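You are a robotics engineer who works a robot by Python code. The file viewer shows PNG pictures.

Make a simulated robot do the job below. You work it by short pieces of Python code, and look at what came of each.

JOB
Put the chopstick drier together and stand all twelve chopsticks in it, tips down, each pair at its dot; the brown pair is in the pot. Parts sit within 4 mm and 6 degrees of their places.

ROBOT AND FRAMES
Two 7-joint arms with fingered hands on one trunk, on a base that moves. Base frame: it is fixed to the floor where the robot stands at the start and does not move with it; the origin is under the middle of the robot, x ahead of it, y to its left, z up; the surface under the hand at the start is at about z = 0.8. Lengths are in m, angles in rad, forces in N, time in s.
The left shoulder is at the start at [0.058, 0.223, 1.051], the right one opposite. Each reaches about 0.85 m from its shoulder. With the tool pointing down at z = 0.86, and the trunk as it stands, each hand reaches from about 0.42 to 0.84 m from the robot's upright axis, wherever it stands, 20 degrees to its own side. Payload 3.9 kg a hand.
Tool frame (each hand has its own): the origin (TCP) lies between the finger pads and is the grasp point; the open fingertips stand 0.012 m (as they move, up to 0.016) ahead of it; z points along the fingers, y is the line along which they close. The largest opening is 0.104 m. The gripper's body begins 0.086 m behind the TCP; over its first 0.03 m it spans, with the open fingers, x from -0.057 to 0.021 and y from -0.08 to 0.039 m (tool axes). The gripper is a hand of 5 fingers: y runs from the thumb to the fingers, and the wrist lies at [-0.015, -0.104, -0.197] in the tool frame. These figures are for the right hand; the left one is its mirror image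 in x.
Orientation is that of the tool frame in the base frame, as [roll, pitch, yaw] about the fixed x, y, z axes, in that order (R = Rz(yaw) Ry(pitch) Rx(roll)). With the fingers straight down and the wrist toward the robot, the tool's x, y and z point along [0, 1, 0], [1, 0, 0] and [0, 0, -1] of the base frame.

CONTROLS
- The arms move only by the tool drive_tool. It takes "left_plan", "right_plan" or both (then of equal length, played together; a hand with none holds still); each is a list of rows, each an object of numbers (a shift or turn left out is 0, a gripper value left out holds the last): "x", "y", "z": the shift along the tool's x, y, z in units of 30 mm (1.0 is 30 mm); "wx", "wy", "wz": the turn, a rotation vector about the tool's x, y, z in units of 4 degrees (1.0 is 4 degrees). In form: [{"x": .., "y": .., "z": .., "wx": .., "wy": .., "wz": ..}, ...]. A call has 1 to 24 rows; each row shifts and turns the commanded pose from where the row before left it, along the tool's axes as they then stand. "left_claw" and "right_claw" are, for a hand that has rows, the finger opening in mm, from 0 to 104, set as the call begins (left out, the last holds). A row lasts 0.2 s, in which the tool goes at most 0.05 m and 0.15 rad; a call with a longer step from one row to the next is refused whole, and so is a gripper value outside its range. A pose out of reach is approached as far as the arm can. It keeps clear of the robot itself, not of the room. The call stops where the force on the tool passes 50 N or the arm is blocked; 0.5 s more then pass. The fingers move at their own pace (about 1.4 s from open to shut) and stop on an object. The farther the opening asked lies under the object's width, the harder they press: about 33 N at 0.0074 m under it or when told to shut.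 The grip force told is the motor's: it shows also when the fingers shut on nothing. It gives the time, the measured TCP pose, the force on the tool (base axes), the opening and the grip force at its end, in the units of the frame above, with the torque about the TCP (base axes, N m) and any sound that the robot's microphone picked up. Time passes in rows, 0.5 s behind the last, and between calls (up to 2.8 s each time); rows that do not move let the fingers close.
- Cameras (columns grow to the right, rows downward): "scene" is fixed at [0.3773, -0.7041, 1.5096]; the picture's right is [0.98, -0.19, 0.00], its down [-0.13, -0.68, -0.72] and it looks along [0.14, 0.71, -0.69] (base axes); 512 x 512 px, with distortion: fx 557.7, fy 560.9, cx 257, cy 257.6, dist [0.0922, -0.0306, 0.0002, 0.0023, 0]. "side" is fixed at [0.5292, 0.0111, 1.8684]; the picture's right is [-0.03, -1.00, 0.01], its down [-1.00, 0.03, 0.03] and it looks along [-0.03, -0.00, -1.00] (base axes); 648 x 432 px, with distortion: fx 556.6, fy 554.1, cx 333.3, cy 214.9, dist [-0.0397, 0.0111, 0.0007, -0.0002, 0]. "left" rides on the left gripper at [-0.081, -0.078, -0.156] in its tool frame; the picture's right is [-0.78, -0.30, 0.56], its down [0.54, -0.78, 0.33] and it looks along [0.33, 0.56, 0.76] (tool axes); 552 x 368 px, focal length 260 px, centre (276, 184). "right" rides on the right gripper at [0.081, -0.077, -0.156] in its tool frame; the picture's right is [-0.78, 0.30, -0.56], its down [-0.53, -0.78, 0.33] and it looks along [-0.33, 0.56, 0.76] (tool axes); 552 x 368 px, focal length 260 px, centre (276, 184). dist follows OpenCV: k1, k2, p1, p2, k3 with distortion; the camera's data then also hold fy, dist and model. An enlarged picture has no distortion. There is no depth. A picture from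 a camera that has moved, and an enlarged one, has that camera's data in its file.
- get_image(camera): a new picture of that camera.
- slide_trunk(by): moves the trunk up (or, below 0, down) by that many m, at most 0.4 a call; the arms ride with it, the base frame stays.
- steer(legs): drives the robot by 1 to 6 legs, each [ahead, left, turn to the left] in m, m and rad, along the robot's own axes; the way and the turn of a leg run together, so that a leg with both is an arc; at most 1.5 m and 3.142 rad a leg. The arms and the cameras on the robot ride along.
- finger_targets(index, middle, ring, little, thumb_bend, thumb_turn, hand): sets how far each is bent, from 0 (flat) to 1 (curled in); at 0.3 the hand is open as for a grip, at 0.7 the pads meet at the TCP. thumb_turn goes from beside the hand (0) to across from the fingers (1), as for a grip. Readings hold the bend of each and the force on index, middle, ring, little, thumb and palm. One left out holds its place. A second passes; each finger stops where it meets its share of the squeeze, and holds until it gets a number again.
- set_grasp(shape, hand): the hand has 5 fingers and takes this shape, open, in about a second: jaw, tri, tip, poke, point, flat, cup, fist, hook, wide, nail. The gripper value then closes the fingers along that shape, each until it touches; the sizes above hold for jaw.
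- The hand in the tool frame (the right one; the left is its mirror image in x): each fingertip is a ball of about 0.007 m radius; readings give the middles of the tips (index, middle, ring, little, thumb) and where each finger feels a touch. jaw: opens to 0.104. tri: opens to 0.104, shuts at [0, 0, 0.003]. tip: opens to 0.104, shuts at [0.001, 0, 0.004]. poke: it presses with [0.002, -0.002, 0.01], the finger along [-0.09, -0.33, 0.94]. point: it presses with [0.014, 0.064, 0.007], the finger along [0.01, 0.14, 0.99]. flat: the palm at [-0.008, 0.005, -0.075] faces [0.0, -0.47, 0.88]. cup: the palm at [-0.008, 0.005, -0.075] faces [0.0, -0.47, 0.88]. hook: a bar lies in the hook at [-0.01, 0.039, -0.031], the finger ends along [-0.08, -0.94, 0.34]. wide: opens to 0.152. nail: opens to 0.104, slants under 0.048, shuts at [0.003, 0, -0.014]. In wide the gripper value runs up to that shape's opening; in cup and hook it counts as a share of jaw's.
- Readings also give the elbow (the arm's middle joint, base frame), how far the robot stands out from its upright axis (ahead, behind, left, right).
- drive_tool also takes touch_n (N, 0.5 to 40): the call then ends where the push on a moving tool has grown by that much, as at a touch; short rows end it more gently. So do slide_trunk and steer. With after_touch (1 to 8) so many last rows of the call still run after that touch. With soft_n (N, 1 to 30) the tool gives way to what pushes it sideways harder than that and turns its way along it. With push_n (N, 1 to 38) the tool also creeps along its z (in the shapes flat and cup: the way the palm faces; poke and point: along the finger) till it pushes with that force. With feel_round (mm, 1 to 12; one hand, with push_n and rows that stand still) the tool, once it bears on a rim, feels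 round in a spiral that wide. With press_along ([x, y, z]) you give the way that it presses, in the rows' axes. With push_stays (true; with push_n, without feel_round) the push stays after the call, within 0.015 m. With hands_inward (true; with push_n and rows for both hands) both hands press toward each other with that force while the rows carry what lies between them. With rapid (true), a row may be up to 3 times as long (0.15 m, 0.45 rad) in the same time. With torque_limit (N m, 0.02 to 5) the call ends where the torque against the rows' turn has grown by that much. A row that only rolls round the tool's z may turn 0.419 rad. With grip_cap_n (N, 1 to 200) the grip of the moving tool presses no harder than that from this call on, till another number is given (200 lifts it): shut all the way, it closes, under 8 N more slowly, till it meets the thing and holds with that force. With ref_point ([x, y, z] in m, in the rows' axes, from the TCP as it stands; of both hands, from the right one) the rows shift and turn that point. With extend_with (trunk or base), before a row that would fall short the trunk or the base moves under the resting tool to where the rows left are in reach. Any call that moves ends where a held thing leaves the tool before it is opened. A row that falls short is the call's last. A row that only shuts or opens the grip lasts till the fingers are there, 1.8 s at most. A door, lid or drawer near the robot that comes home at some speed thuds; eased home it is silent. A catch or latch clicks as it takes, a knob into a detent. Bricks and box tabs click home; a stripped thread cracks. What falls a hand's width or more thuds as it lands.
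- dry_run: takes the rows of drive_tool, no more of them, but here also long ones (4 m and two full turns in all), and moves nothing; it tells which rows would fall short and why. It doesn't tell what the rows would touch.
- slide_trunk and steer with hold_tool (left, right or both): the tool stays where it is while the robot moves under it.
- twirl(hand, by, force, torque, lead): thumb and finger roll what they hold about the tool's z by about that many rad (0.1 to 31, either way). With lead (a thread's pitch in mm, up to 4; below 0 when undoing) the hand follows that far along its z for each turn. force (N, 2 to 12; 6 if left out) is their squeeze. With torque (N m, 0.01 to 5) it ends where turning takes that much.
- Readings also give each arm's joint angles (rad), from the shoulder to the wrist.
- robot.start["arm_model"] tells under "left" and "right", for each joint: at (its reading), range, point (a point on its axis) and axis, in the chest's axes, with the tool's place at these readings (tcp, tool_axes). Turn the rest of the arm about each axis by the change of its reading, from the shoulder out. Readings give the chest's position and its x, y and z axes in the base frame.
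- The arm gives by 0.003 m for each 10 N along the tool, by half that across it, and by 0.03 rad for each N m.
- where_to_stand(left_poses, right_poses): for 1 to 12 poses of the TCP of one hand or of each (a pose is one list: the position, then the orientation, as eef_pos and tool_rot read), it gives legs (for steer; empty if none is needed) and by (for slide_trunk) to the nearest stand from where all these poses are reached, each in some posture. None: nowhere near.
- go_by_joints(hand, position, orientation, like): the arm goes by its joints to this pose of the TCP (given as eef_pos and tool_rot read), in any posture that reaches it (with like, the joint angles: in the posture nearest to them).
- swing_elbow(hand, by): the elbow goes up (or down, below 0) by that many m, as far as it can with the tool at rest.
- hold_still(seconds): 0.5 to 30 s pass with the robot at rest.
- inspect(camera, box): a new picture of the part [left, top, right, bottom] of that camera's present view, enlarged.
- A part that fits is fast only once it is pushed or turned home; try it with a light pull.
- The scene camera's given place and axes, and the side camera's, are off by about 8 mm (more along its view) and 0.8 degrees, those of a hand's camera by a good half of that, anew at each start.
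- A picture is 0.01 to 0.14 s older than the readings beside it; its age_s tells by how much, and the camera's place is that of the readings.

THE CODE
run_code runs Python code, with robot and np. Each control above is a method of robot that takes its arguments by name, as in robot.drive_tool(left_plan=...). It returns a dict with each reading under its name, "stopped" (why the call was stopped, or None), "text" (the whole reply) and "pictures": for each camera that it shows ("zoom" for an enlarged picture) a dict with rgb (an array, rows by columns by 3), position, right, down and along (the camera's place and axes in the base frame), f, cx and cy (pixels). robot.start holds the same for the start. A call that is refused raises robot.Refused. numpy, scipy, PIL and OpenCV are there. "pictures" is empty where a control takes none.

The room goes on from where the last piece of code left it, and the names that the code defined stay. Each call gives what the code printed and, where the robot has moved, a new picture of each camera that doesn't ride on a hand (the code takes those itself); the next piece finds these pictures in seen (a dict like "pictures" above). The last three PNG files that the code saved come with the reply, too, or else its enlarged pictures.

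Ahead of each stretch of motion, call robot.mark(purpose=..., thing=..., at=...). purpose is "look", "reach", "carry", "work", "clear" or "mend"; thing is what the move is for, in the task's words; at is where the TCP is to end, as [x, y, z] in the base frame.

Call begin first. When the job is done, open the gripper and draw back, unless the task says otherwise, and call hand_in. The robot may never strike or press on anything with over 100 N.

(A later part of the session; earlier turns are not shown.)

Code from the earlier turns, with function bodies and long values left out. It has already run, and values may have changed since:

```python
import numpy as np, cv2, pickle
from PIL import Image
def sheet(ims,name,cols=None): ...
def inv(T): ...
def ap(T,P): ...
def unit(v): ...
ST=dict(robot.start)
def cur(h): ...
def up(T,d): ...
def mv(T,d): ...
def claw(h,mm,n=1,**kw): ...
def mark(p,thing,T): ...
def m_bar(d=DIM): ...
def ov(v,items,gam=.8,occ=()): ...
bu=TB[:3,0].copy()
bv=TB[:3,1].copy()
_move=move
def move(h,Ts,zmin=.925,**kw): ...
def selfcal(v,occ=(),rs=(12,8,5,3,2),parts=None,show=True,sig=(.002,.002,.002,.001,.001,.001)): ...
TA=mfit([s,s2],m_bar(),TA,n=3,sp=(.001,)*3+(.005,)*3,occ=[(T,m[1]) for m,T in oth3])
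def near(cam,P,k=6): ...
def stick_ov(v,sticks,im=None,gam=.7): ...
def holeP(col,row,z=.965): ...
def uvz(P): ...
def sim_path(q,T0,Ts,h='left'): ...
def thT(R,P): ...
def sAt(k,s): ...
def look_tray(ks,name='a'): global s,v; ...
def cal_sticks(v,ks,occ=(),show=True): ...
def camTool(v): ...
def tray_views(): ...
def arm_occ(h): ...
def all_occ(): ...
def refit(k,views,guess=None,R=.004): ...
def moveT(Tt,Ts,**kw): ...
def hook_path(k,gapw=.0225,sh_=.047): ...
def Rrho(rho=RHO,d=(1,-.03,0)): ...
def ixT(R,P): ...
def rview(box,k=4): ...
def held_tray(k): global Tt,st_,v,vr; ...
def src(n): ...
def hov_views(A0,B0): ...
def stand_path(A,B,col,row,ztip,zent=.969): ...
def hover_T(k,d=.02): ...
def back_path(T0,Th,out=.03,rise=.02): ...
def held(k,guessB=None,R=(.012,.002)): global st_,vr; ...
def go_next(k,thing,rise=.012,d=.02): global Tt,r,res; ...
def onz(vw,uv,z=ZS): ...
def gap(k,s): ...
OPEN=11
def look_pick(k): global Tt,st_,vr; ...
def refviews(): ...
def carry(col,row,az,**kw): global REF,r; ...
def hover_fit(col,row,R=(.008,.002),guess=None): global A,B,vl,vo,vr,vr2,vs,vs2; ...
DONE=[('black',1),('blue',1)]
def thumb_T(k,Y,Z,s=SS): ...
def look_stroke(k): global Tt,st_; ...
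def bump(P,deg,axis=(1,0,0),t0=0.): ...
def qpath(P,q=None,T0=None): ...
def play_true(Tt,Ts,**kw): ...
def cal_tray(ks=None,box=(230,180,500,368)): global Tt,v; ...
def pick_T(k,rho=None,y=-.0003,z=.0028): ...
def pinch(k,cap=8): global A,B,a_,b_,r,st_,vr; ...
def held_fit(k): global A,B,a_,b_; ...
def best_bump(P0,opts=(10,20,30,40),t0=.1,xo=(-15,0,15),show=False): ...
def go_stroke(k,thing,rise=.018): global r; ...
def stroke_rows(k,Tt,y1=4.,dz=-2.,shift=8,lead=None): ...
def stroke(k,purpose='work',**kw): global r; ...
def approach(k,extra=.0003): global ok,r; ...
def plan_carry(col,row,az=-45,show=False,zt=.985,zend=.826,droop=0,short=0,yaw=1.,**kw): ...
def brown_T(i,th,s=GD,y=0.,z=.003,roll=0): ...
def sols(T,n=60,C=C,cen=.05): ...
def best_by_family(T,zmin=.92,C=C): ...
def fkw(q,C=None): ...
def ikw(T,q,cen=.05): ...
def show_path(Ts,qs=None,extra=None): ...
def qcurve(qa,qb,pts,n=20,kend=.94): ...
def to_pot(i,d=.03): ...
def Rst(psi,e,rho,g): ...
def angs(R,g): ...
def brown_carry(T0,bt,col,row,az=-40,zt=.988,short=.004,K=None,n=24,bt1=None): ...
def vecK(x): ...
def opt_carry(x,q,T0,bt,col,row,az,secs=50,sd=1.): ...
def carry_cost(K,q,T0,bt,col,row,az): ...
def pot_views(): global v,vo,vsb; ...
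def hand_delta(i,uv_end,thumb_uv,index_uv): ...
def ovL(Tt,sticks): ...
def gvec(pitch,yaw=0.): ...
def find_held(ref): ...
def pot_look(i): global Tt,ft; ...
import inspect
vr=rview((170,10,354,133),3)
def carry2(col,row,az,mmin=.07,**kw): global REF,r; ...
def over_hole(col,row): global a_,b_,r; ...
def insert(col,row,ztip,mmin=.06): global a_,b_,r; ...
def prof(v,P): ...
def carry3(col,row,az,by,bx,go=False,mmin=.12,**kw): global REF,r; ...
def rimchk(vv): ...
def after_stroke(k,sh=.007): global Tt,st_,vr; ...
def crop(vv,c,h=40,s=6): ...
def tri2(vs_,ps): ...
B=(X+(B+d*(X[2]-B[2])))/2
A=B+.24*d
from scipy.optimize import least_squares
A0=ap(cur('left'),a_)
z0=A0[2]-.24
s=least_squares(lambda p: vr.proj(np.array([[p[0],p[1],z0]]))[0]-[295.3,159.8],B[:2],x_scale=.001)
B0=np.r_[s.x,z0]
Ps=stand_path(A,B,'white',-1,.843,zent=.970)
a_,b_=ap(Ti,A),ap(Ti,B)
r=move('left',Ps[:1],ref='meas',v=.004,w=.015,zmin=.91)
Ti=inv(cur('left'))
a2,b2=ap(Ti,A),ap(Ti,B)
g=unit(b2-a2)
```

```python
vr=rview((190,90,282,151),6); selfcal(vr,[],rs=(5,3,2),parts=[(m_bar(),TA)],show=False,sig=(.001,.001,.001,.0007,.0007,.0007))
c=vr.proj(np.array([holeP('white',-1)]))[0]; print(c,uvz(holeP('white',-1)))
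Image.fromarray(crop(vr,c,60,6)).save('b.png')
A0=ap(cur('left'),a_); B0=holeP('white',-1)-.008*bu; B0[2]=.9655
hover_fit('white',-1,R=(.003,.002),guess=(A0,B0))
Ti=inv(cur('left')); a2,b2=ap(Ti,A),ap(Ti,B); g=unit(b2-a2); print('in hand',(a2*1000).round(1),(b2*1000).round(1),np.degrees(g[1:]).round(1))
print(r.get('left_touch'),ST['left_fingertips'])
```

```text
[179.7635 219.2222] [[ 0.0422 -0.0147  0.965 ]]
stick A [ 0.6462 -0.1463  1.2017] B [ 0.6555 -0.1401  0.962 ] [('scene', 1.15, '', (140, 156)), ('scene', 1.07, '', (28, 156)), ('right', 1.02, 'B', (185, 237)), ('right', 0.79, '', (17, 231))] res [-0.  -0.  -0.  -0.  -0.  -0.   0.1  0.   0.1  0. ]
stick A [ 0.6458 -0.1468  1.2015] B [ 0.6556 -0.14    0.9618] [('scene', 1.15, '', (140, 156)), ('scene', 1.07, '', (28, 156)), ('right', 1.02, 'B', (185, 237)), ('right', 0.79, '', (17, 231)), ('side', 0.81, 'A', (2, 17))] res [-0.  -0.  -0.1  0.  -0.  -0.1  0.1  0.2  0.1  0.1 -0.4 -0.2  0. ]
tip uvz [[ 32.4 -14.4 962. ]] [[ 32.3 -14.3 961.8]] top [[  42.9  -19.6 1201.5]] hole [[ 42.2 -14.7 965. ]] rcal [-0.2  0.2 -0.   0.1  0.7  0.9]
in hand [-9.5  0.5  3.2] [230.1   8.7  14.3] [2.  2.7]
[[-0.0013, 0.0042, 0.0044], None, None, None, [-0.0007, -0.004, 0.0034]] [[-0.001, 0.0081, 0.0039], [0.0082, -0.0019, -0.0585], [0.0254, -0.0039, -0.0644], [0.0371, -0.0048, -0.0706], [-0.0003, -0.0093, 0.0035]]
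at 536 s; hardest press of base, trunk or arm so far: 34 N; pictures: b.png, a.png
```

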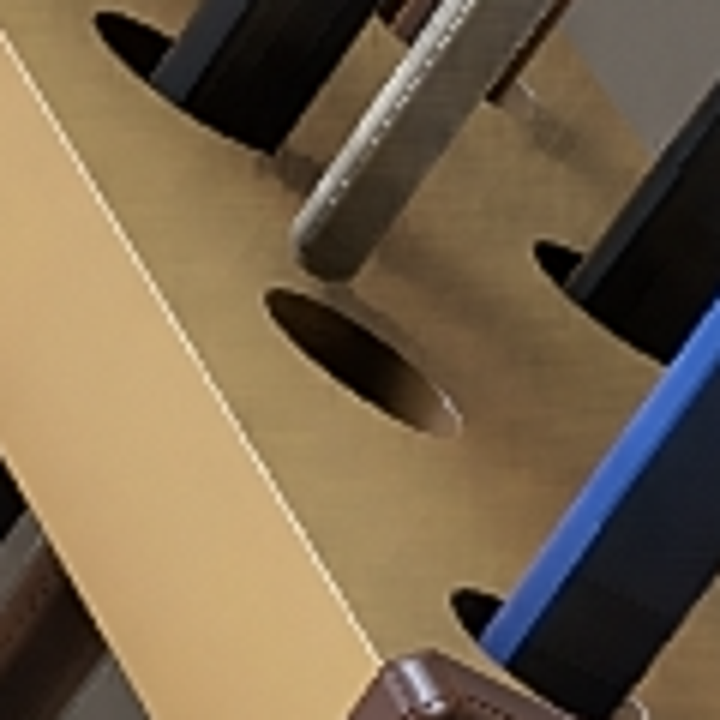

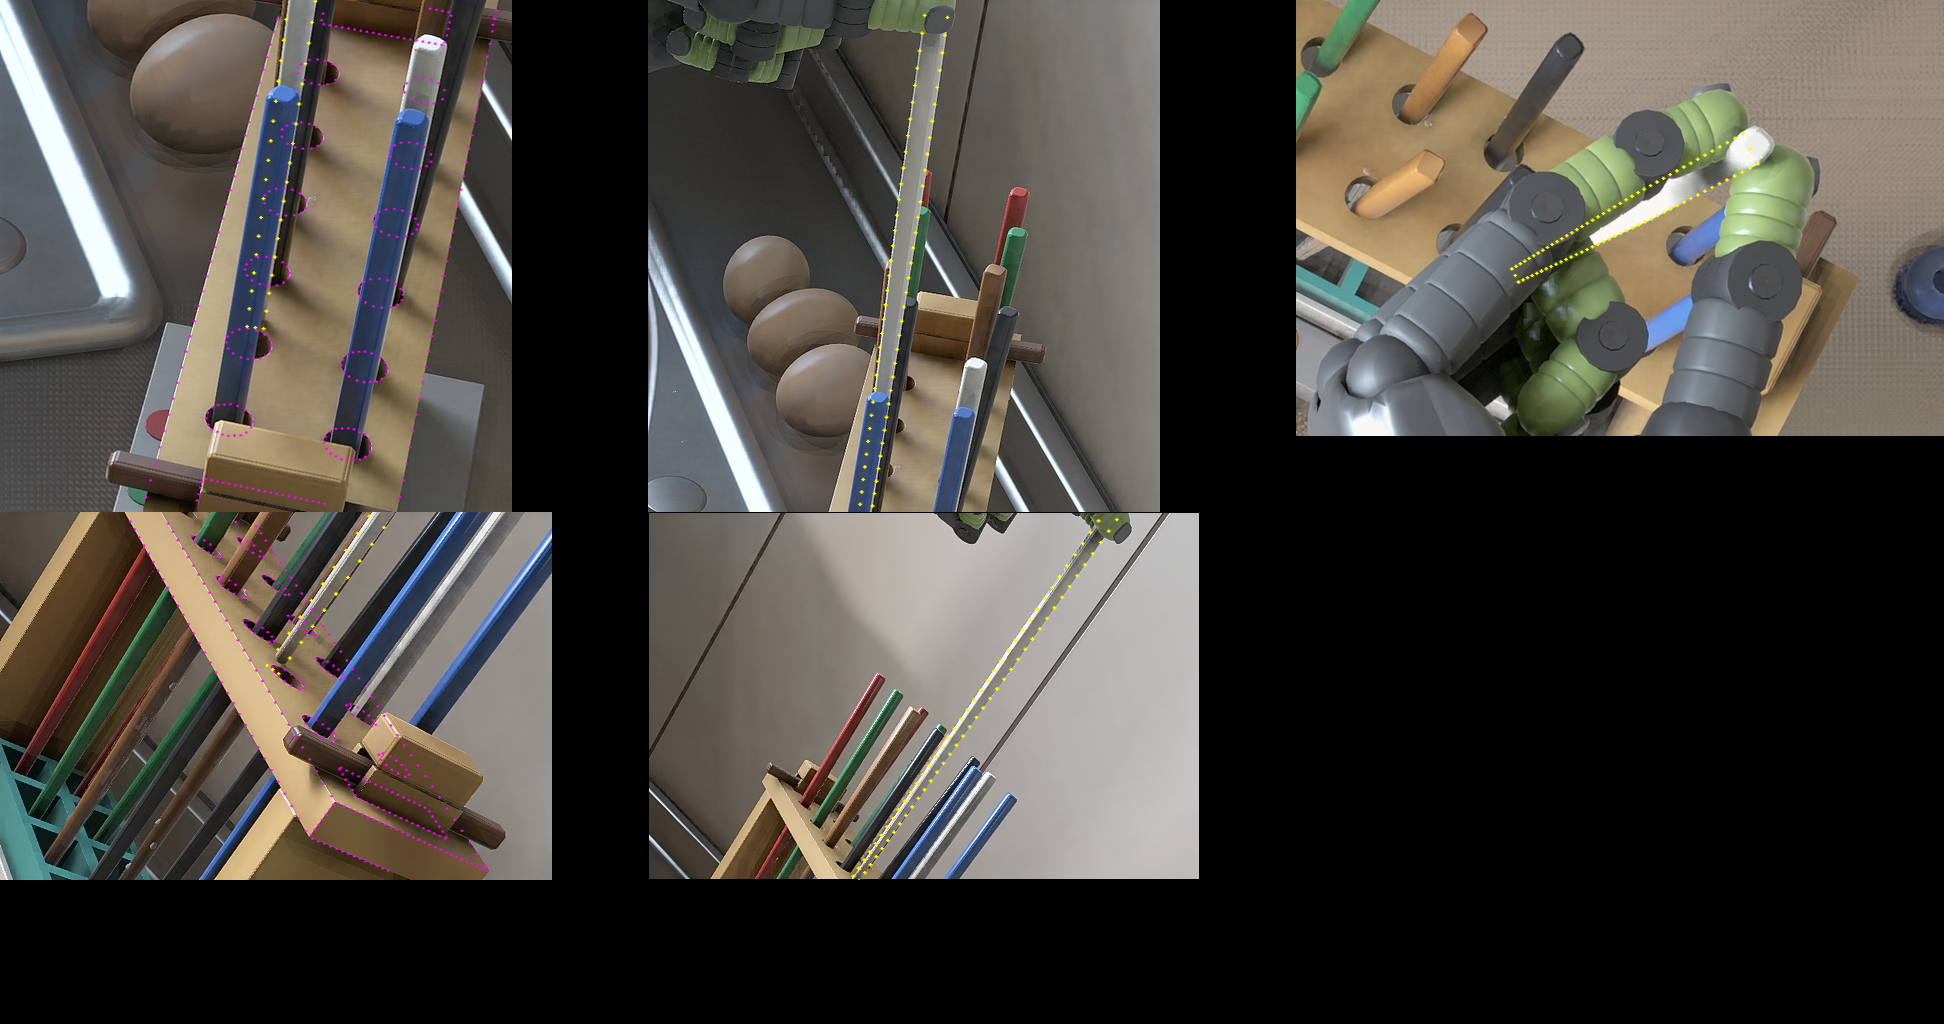

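```python
d=unit(A-B); B=B+d*(.965-B[2]); A=B+.24*d; print((uvz([A,B])*1000).round(1))
Ps=stand_path(A,B,'white',-1,.843,zent=.9645); Ti=inv(cur('left')); a_,b_=ap(Ti,A),ap(Ti,B)
mark('mend','white chopstick',Ps[0])
r=move('left',[up(cur('left'),.003),Ps[0]],ref='meas',v=.004,w=.015,blend=.001,zmin=.91)
def tiplook():
    global vr
    vr=rview((190,90,282,151),6); selfcal(vr,[],rs=(5,3,2),parts=[(m_bar(),TA)],show=False,sig=(.001,.001,.001,.0007,.0007,.0007))
    c=vr.proj(np.array([holeP('white',-1)]))[0]; Image.fromarray(crop(vr,c,60,6)).save('b.png')
tiplook()
hover_fit('white',-1,R=(.003,.002))
Ti=inv(cur('left')); a2,b2=ap(Ti,A),ap(Ti,B); g=unit(b2-a2); print('in hand',(a2*1000).round(1),(b2*1000).round(1),np.degrees(g[1:]).round(1))
```

```text
[[  43.1  -19.7 1204.7]
 [  32.5  -14.3  965. ]]
turn deg 2.5 shift mm [-4.9 -8.3]
t=537.7 left p=[0.6435, -0.144, 1.196] F=[0.6, -0.3, 0.5] M=[0.02, 0.01, -0.01] open=0.0027 grip=7.8 ff=[7.9, 0.1, 0.0, 0.1, 7.9, 0.0] q=[1.48, 0.17, -1.04, 1.37, -0.04, -1.11, 2.64]
  rows 7 err mm [0.6 0.7 1.2] deg [ 0.13 -0.7   0.2 ] meas-cmd [0.6 0.7 1.2]
  elbow [0.2802, 0.1417, 1.0649] pred dq [-0.01  0.    0.    0.   -0.02  0.01  0.01]
stick A [ 0.6459 -0.1453  1.2067] B [ 0.6543 -0.1456  0.9669] [('scene', 1.13, '', (144, 159)), ('scene', 1.06, '', (30, 159)), ('right', 0.95, 'B', (186, 237)), ('right', 0.84, '', (18, 231))] res [-0.  -0.   0.  -0.   0.   0.   0.1  0.   0.   0. ]
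stick A [ 0.6458 -0.1455  1.2068] B [ 0.6542 -0.1457  0.967 ] [('scene', 1.13, '', (144, 159)), ('scene', 1.05, '', (30, 159)), ('right', 0.95, 'B', (186, 237)), ('right', 0.84, '', (18, 231)), ('side', 0.94, 'A', (2, 153))] res [-0.  -0.  -0.  -0.   0.   0.   0.1  0.2  0.  -0.  -0.  -0.3  0. ]
tip uvz [[ 37.9 -12.7 966.9]] [[ 38.  -12.8 967. ]] top [[  41.9  -20.3 1206.8]] hole [[ 42.2 -14.7 965. ]] rcal [0.2 0.2 0.  0.1 0.4 0.7]
in hand [-10.9   0.    2.5] [228.7  10.   13.6] [2.4 2.6]
at 538 s; hardest press of base, trunk or arm so far: 34 N; pictures: scene, side, b.png, a.png
```

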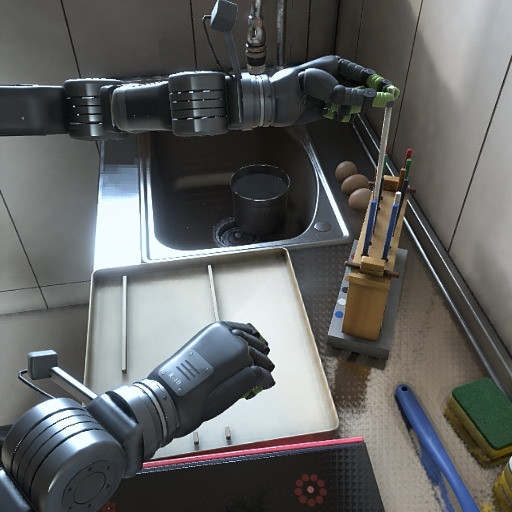

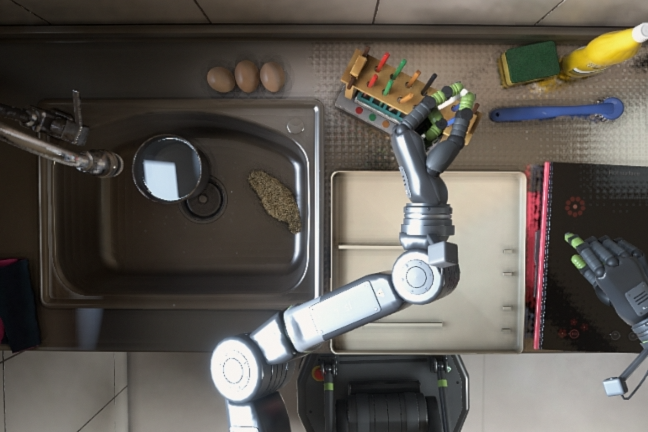

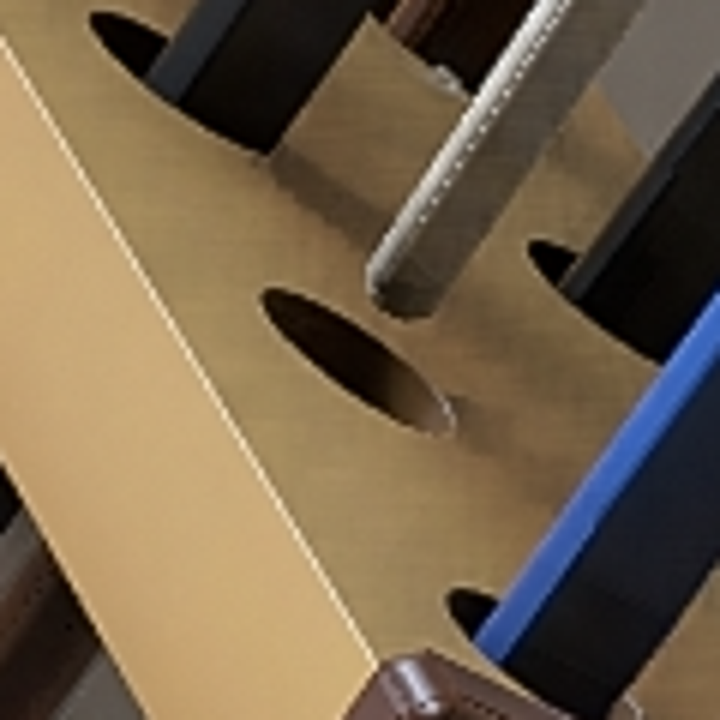

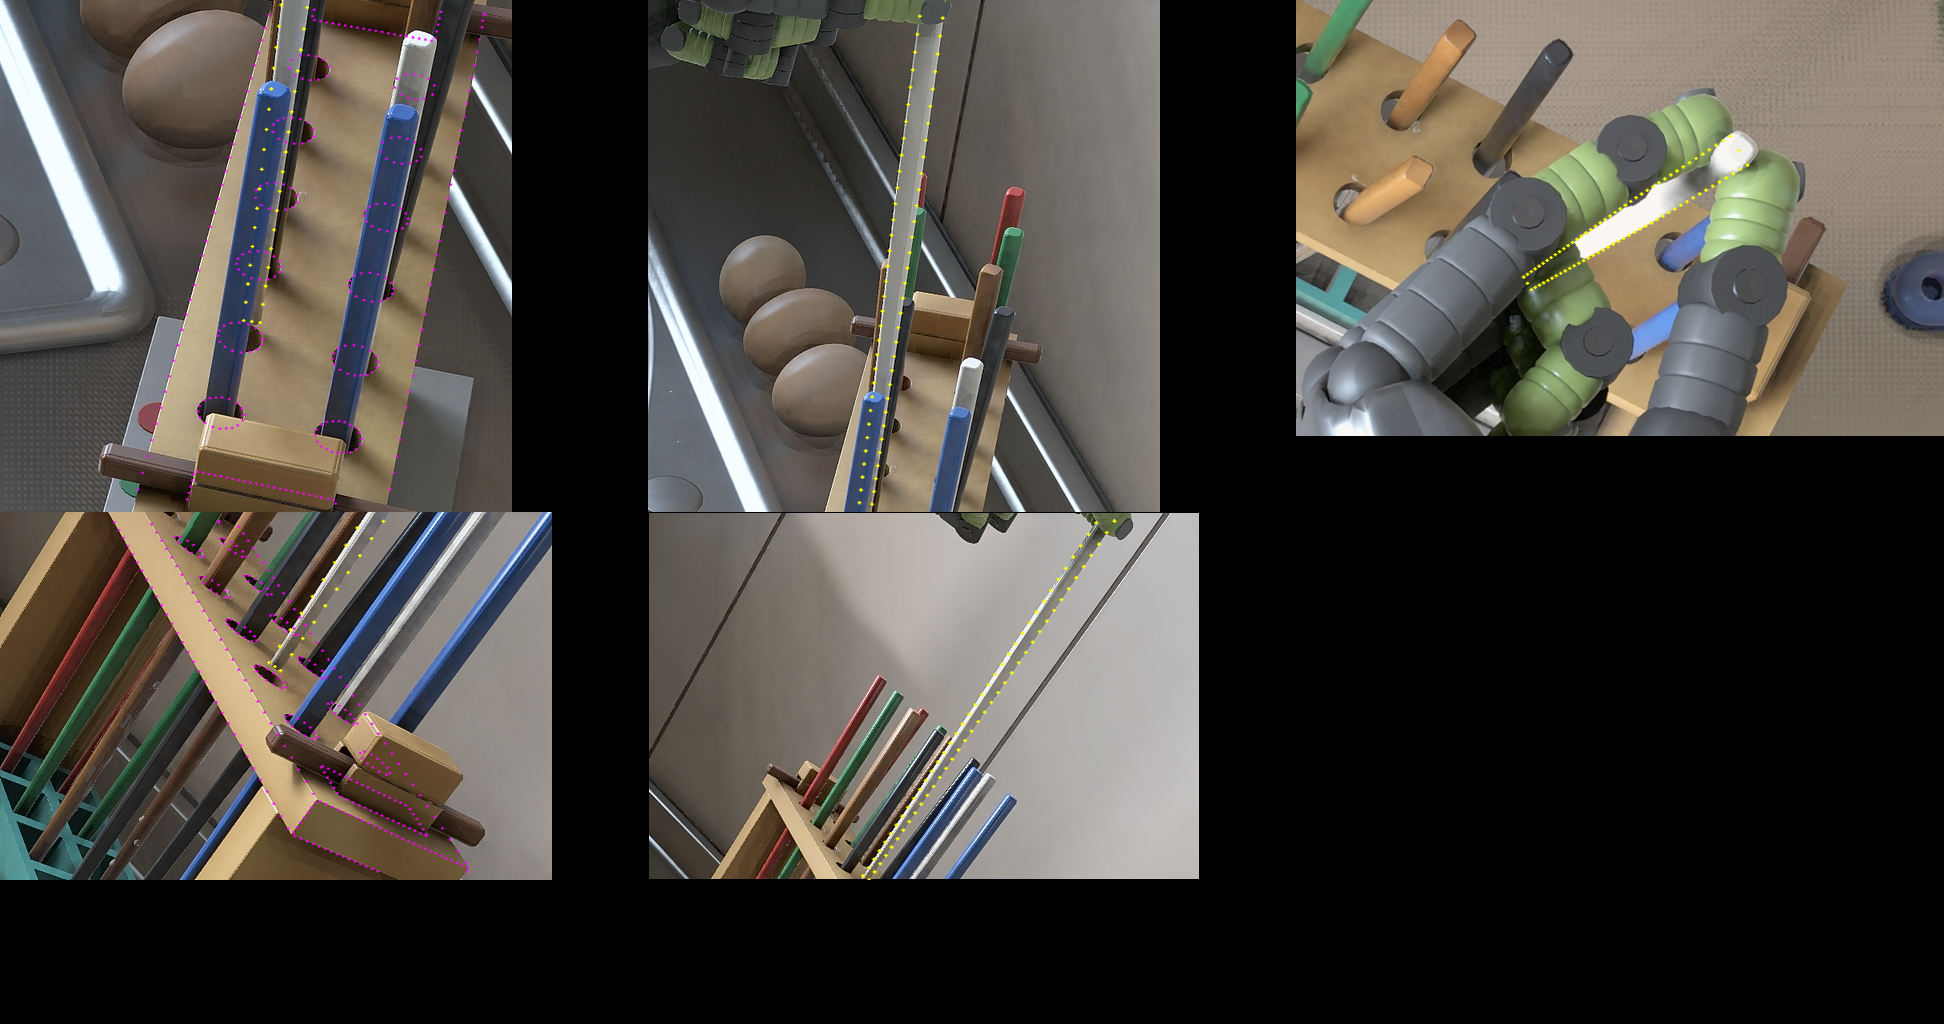

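```python
Ps=stand_path(A,B,'white',-1,.843,zent=.95); Ti=inv(cur('left')); a_,b_=ap(Ti,A),ap(Ti,B)
sh_=holeP('white',-1)-B; sh_[2]=0
T0=mv(cur('left'),sh_); T1=up(T0,-.008)
o=sim_path(np.array(ST['left_joint angles']),cur('left'),[T0,T1,Ps[1]]); print(o)
mark('carry','white chopstick',Ps[-1])
r=move('left',[T0,T1],ref='meas',v=.002,w=.015,blend=.0005,touch_n=3,zmin=.91)
print(r['stopped']); tiplook()
A1,B1=ap(cur('left'),a_),ap(cur('left'),b_); print((uvz([A1,B1])*1000).round(1).tolist())
```

```text
turn deg 1.1 shift mm [-3.7 -2.8]
(array([ 1.2686,  0.1865, -1.1225,  1.3746, -0.254 , -1.0239,  2.8278]), np.float64(0.17), np.float64(0.998), np.float64(0.0002))
t=539.8 left p=[0.6408, -0.1483, 1.1863] F=[-1.5, -0.2, -0.1] M=[-0.01, 0.03, 0.01] open=0.0029 grip=8.0 ff=[7.7, 0.1, 0.0, 0.1, 7.7, 0.0] q=[1.46, 0.16, -1.04, 1.39, -0.05, -1.12, 2.65]
  rows 9 err mm [ 1.  -1.5 -1.7] deg [-0.27  0.54  0.  ] meas-cmd [ 1.7 -0.8 -0.6]
  elbow [0.2755, 0.1401, 1.0592] pred dq [-0.   -0.    0.01 -0.    0.01 -0.   -0.01]
None
[[46.9, -20.5, 1197.1], [45.0, -14.5, 957.2]]
at 540 s; hardest press of base, trunk or arm so far: 34 N; pictures: scene, side, b.png
```

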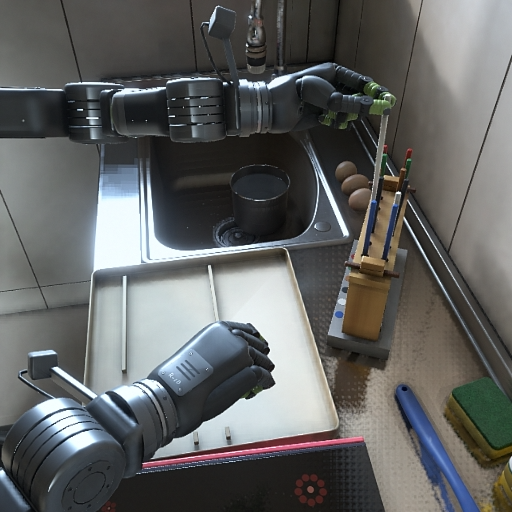

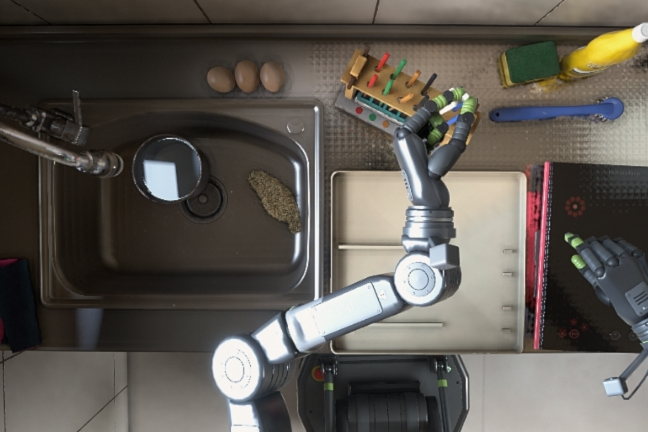

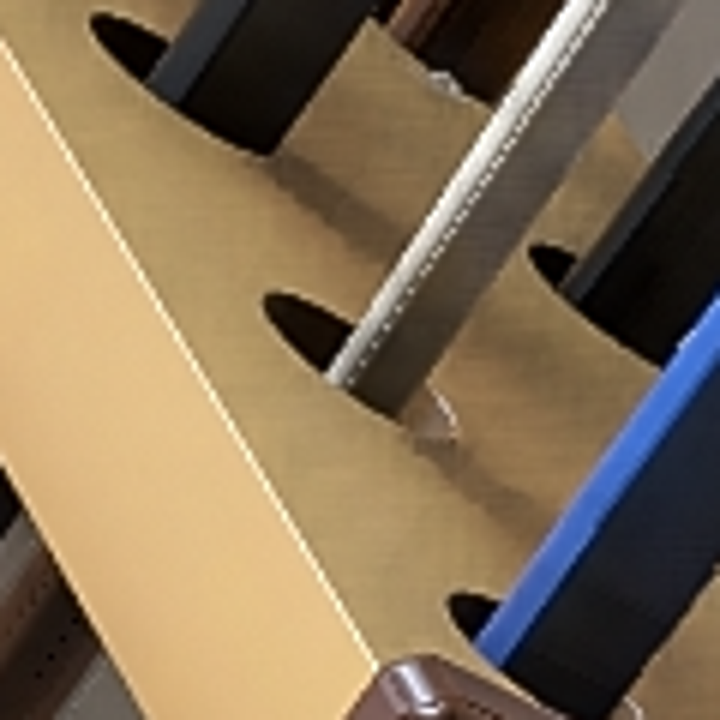

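```python
mark('carry','white chopstick',Ps[-1])
r=move('left',[Ps[1]],ref='meas',blend=.003,v=.012,w=.05,touch_n=3,zmin=.91)
A1,B1=ap(cur('left'),a_),ap(cur('left'),b_); print((uvz([A1,B1])*1000).round(1).tolist())
vs=near('scene',holeP('white',-1,1.0),4); vr=rview((170,10,354,133),3); vg=rview((160,130,252,191),6)
sheet([stick_ov(vs,[(A1,B1)]),stick_ov(vr,[(A1,B1)]),vg.rgb],'a')
```

```text
t=545.1 left p=[0.6448, -0.1454, 1.0737] F=[-0.1, 0.3, 0.5] M=[0.0, -0.02, 0.0] open=0.0035 grip=7.7 ff=[7.3, 0.0, 0.1, 0.1, 7.4, 0.0] q=[1.27, 0.19, -1.12, 1.38, -0.26, -1.03, 2.82]
  rows 13 err mm [-1.1  0.5  1.5] deg [ 0.12 -0.13  0.08] meas-cmd [ 0.9 -0.5  0.9]
  elbow [0.262, 0.1481, 1.0011] pred dq [ 0.    0.   -0.01 -0.   -0.   -0.    0.  ]
[[42.4, -18.4, 1084.5], [41.3, -13.1, 844.5]]
at 545 s; hardest press of base, trunk or arm so far: 34 N; pictures: scene, side, a.png
```

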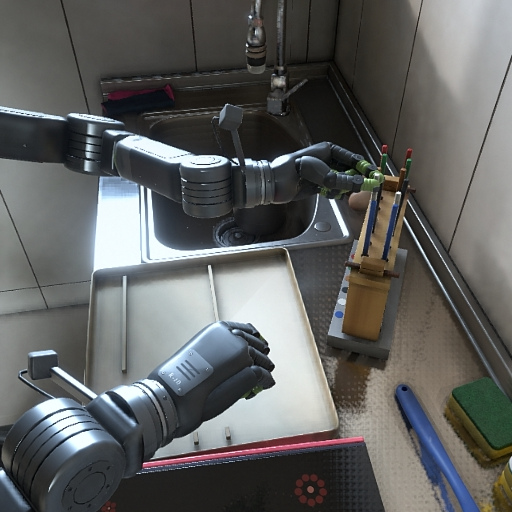

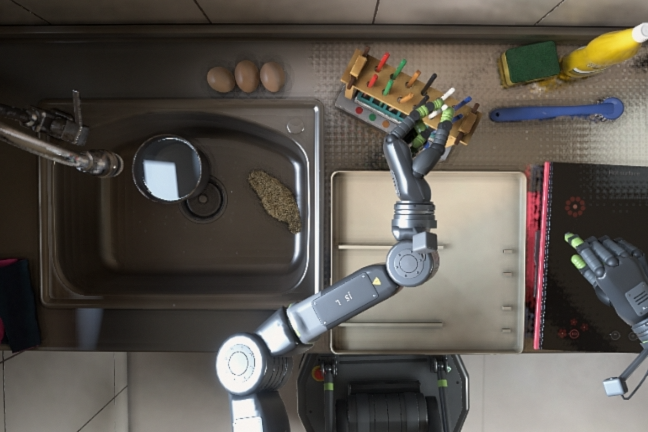

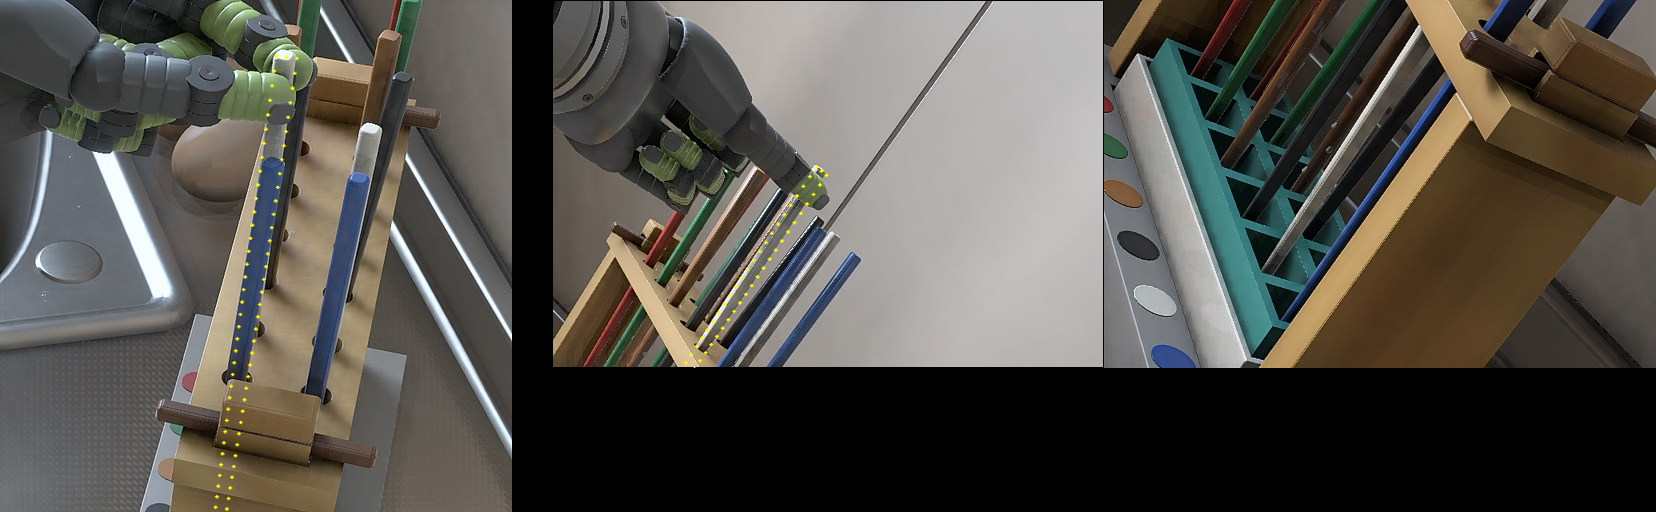

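```python
DONE.append(('white',-1))
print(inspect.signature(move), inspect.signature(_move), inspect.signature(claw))
T0=cur('left'); zt=T0[:3,2].copy(); zt[2]=0; zt=unit(zt)
P1=mv(T0,-.03*zt+[0,0,.01]); P2=mv(T0,-.07*zt+[0,0,.02]); P3=mv(T0,-.16*zt+[0,0,.05])
print(qpath([P1,P2,P3]).round(2), P3[:3,3])
```

```text
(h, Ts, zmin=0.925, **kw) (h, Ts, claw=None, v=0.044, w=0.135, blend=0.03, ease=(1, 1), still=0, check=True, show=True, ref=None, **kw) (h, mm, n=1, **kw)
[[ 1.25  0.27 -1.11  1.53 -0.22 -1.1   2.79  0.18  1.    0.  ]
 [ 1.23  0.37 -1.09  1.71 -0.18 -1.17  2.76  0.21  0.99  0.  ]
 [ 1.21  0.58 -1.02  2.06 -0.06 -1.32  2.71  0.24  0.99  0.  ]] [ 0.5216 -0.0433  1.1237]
at 545 s; hardest press of base, trunk or arm so far: 34 N; pictures: none, as the robot has not moved
```

```python
mark('clear','white chopstick',P3)
claw('left',OPEN)
r=move('left',[P1,mv(T0,-.05*zt+[0,0,.015])],blend=.015,zmin=.92)
r=move('left',[P3],claw=60,zmin=.92)
v1=rview((150,30,334,153),3); v2=rview((150,100,288,192),4); v3=near('scene',holeP('black',1,.93),2.5); v4=near('side',holeP('black',1,.93),4)
sheet([v1.rgb,v2.rgb,v3.rgb,v4.rgb],'a',2)
```

```text
t=546.5 left p=[0.6452, -0.1455, 1.0733] F=[0.3, 0.3, -0.3] M=[0.01, 0.01, -0.02] open=0.0114 grip=0.1 ff=[0.0, 0.0, 0.0, 0.0, 0.0, 0.0] q=[1.27, 0.19, -1.12, 1.38, -0.26, -1.03, 2.82]
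t=547.4 left p=[0.6062, -0.1128, 1.0884] F=[-0.5, 0.0, -0.8] M=[-0.03, 0.0, -0.02] open=0.0116 grip=0.0 ff=[0.0, 0.0, 0.1, 0.0, 0.2, 0.0] q=[1.15, 0.27, -0.97, 1.63, -0.24, -1.11, 2.65]
  rows 2 err mm [-0.1  0.7 -0.3] deg [ 0.06  0.07 -0.  ] meas-cmd [ 1.  -0.1  0. ]
  elbow [0.2396, 0.1759, 0.9661] pred dq [-0.09 -0.05  0.13  0.   -0.04  0.02 -0.12]
t=548.9 left p=[0.5214, -0.0444, 1.1214] F=[-0.4, -0.7, -0.7] M=[0.02, -0.01, 0.0] open=0.0588 grip=0.0 ff=[0.0, 0.0, 0.0, 0.1, 0.0, 0.0] q=[1.08, 0.5, -0.86, 2.06, -0.1, -1.31, 2.56]
  rows 6 err mm [-0.2 -1.1 -2.3] deg [0.03 0.01 0.06] meas-cmd [-0.2 -1.1 -2.3]
  elbow [0.2104, 0.2462, 0.9625] pred dq [-0.01 -0.01  0.02 -0.   -0.01  0.   -0.02]
at 549 s; hardest press of base, trunk or arm so far: 34 N; pictures: scene, side, a.png
```

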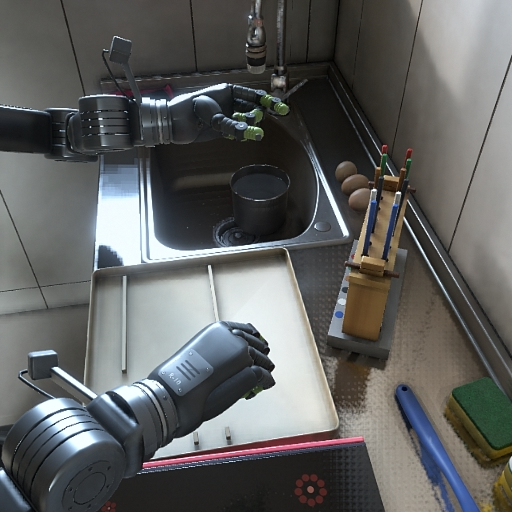

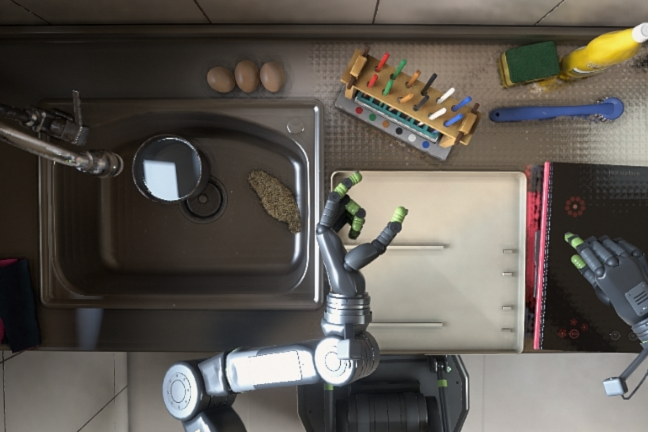

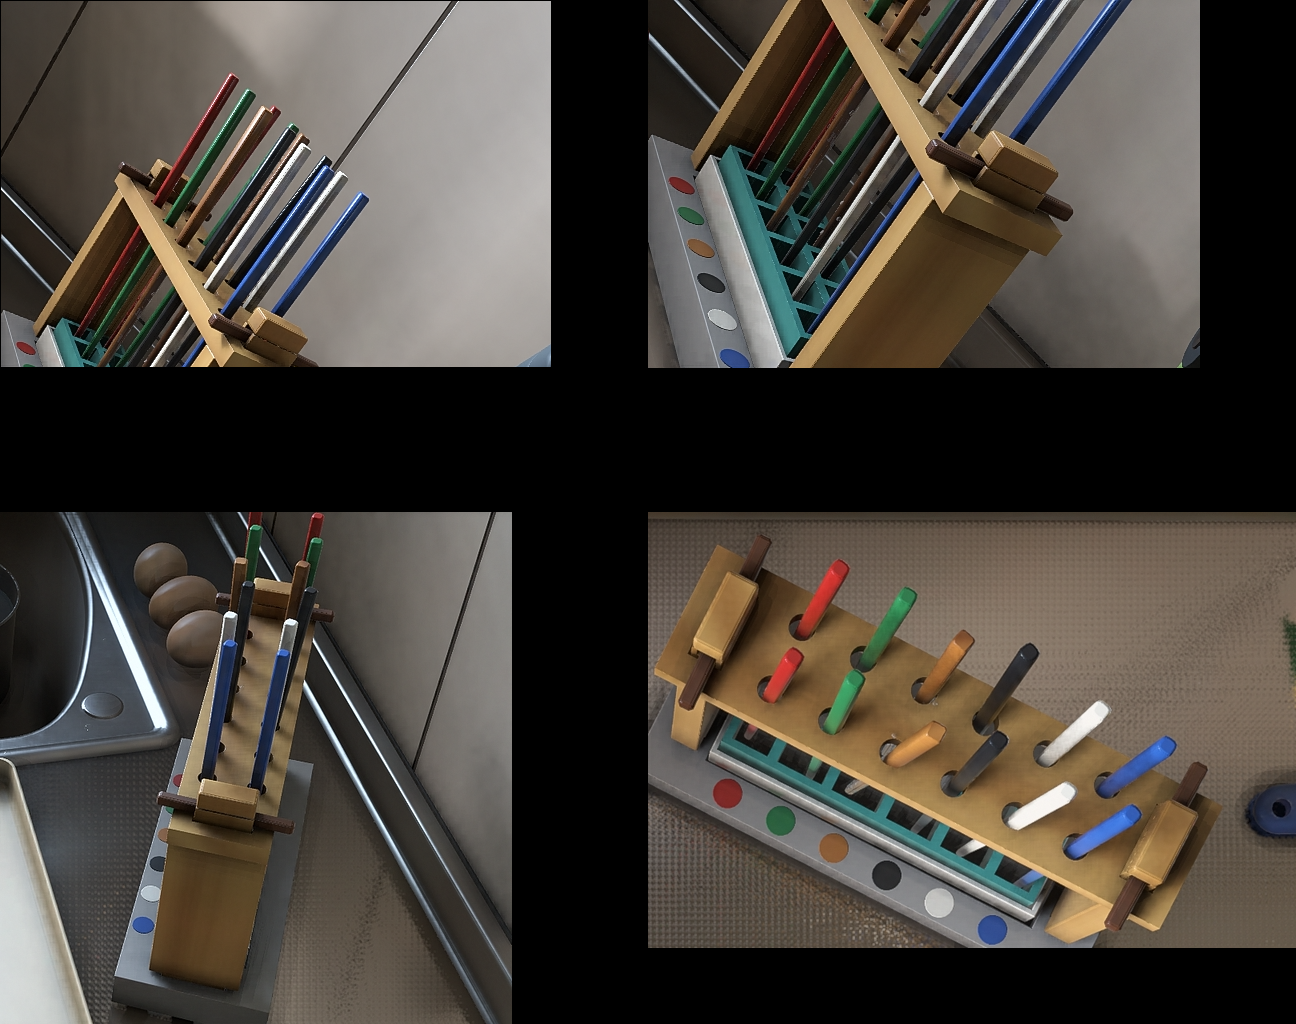

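```python
S4={('red',1):(838,567),('green',1):(906,594),('brown',1):(963,637),('black',1):(1028,650),('white',1):(1100,708),('blue',1):(1166,744),('red',-1):(792,656),('green',-1):(855,678),('brown',-1):(935,732),('black',-1):(996,740),('white',-1):(1066,791),('blue',-1):(1131,813)}
S3={('red',1):(317,517),('green',1):(317,541),('brown',1):(303,565),('black',1):(311,591),('white',1):(291,623),('blue',1):(283,654),('green',-1):(256,528),('brown',-1):(240,562),('black',-1):(248,584),('white',-1):(230,616),('blue',-1):(230,645)}
for k_,p in S4.items():
    B=holeP(*k_,1.05)
    X,res=tri2([v4,v3],[np.array(p)-[648,512],np.array(S3[k_])-[0,512]]) if k_ in S3 else tri2([v4,v1],[np.array(p)-[648,512],(233,76)])
    print(k_,(uvz(X).ravel()*1000).round(1),np.abs(res).max().round(1))
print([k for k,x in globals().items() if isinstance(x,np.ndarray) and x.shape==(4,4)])
vv=near('side',holeP('black',1,.93)-.014*bu-.014*bv,3.6); vs_=near('scene',holeP('black',1,.90),2.5); vr_=rview((130,60,330,260),3)
sheet([ov(vv,[(m_bar(),TA)]),ov(vs_,[(m_bar(),TA)]),vr_.rgb],'a')
s0=robot.start['pictures']; s1={c:robot.get_image(camera=c)['pictures'][c]['rgb'] for c in ('side','scene')}
sheet([s0['side']['rgb'],s1['side'],s0['scene']['rgb'],s1['scene']],'b',2)
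```

```text
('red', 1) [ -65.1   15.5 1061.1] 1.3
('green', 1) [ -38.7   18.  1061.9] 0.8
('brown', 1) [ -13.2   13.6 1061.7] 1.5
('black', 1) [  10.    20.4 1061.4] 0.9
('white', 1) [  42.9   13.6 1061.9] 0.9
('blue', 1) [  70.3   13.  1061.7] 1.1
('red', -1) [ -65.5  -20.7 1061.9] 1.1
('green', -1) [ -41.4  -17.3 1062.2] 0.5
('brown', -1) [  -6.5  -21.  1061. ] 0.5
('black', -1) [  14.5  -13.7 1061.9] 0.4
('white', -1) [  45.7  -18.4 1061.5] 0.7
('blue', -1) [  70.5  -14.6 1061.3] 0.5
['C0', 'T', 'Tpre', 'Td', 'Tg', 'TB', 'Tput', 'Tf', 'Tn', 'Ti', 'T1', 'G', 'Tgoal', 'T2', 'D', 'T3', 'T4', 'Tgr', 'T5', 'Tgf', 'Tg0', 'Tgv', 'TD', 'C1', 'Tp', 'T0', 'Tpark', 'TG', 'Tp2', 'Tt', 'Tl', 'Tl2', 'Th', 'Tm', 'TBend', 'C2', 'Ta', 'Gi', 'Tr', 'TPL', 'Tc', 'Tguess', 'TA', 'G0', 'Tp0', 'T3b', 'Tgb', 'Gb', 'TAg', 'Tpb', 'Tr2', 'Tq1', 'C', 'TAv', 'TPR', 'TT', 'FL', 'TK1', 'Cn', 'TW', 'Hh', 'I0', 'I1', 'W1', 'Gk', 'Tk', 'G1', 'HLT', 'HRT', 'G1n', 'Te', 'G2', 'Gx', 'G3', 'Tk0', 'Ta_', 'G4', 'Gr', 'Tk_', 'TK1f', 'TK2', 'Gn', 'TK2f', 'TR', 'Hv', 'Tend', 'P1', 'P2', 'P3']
at 549 s; hardest press of base, trunk or arm so far: 34 N; pictures: a.png, b.png
```

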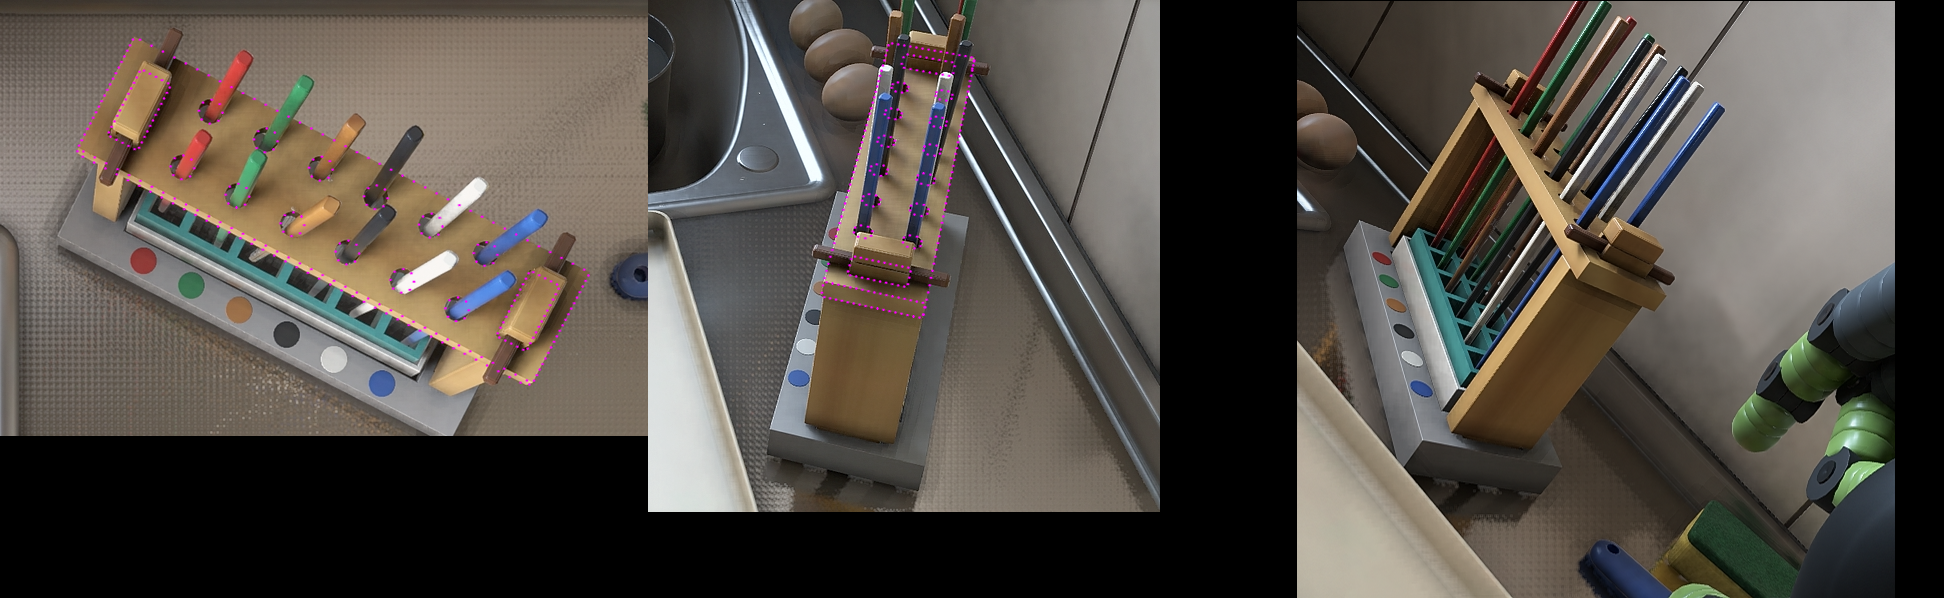

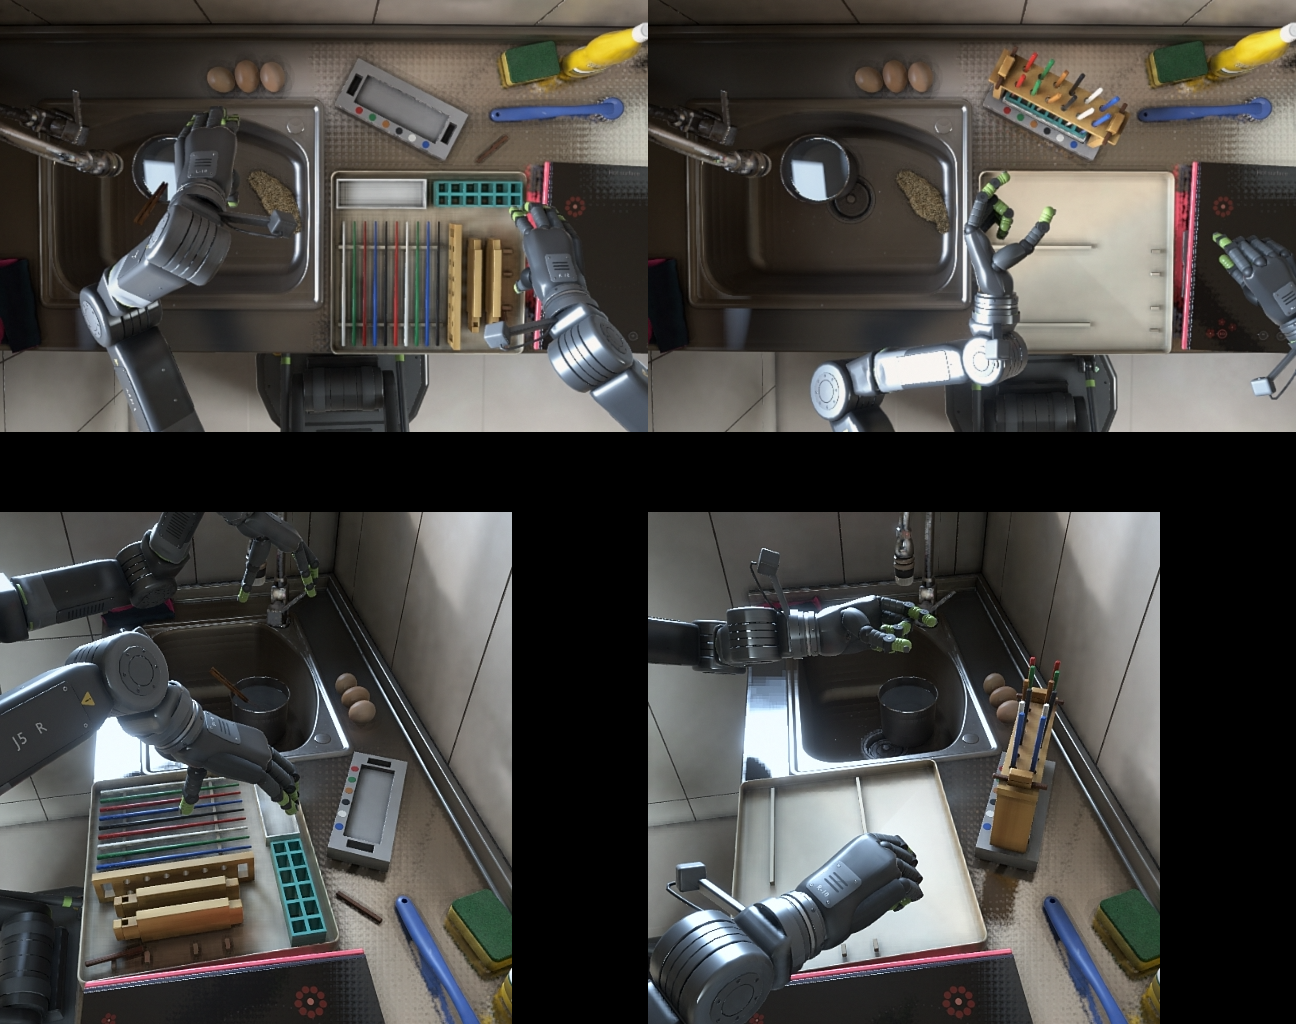

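Request:
hand_in()

```text
Handed in.
```

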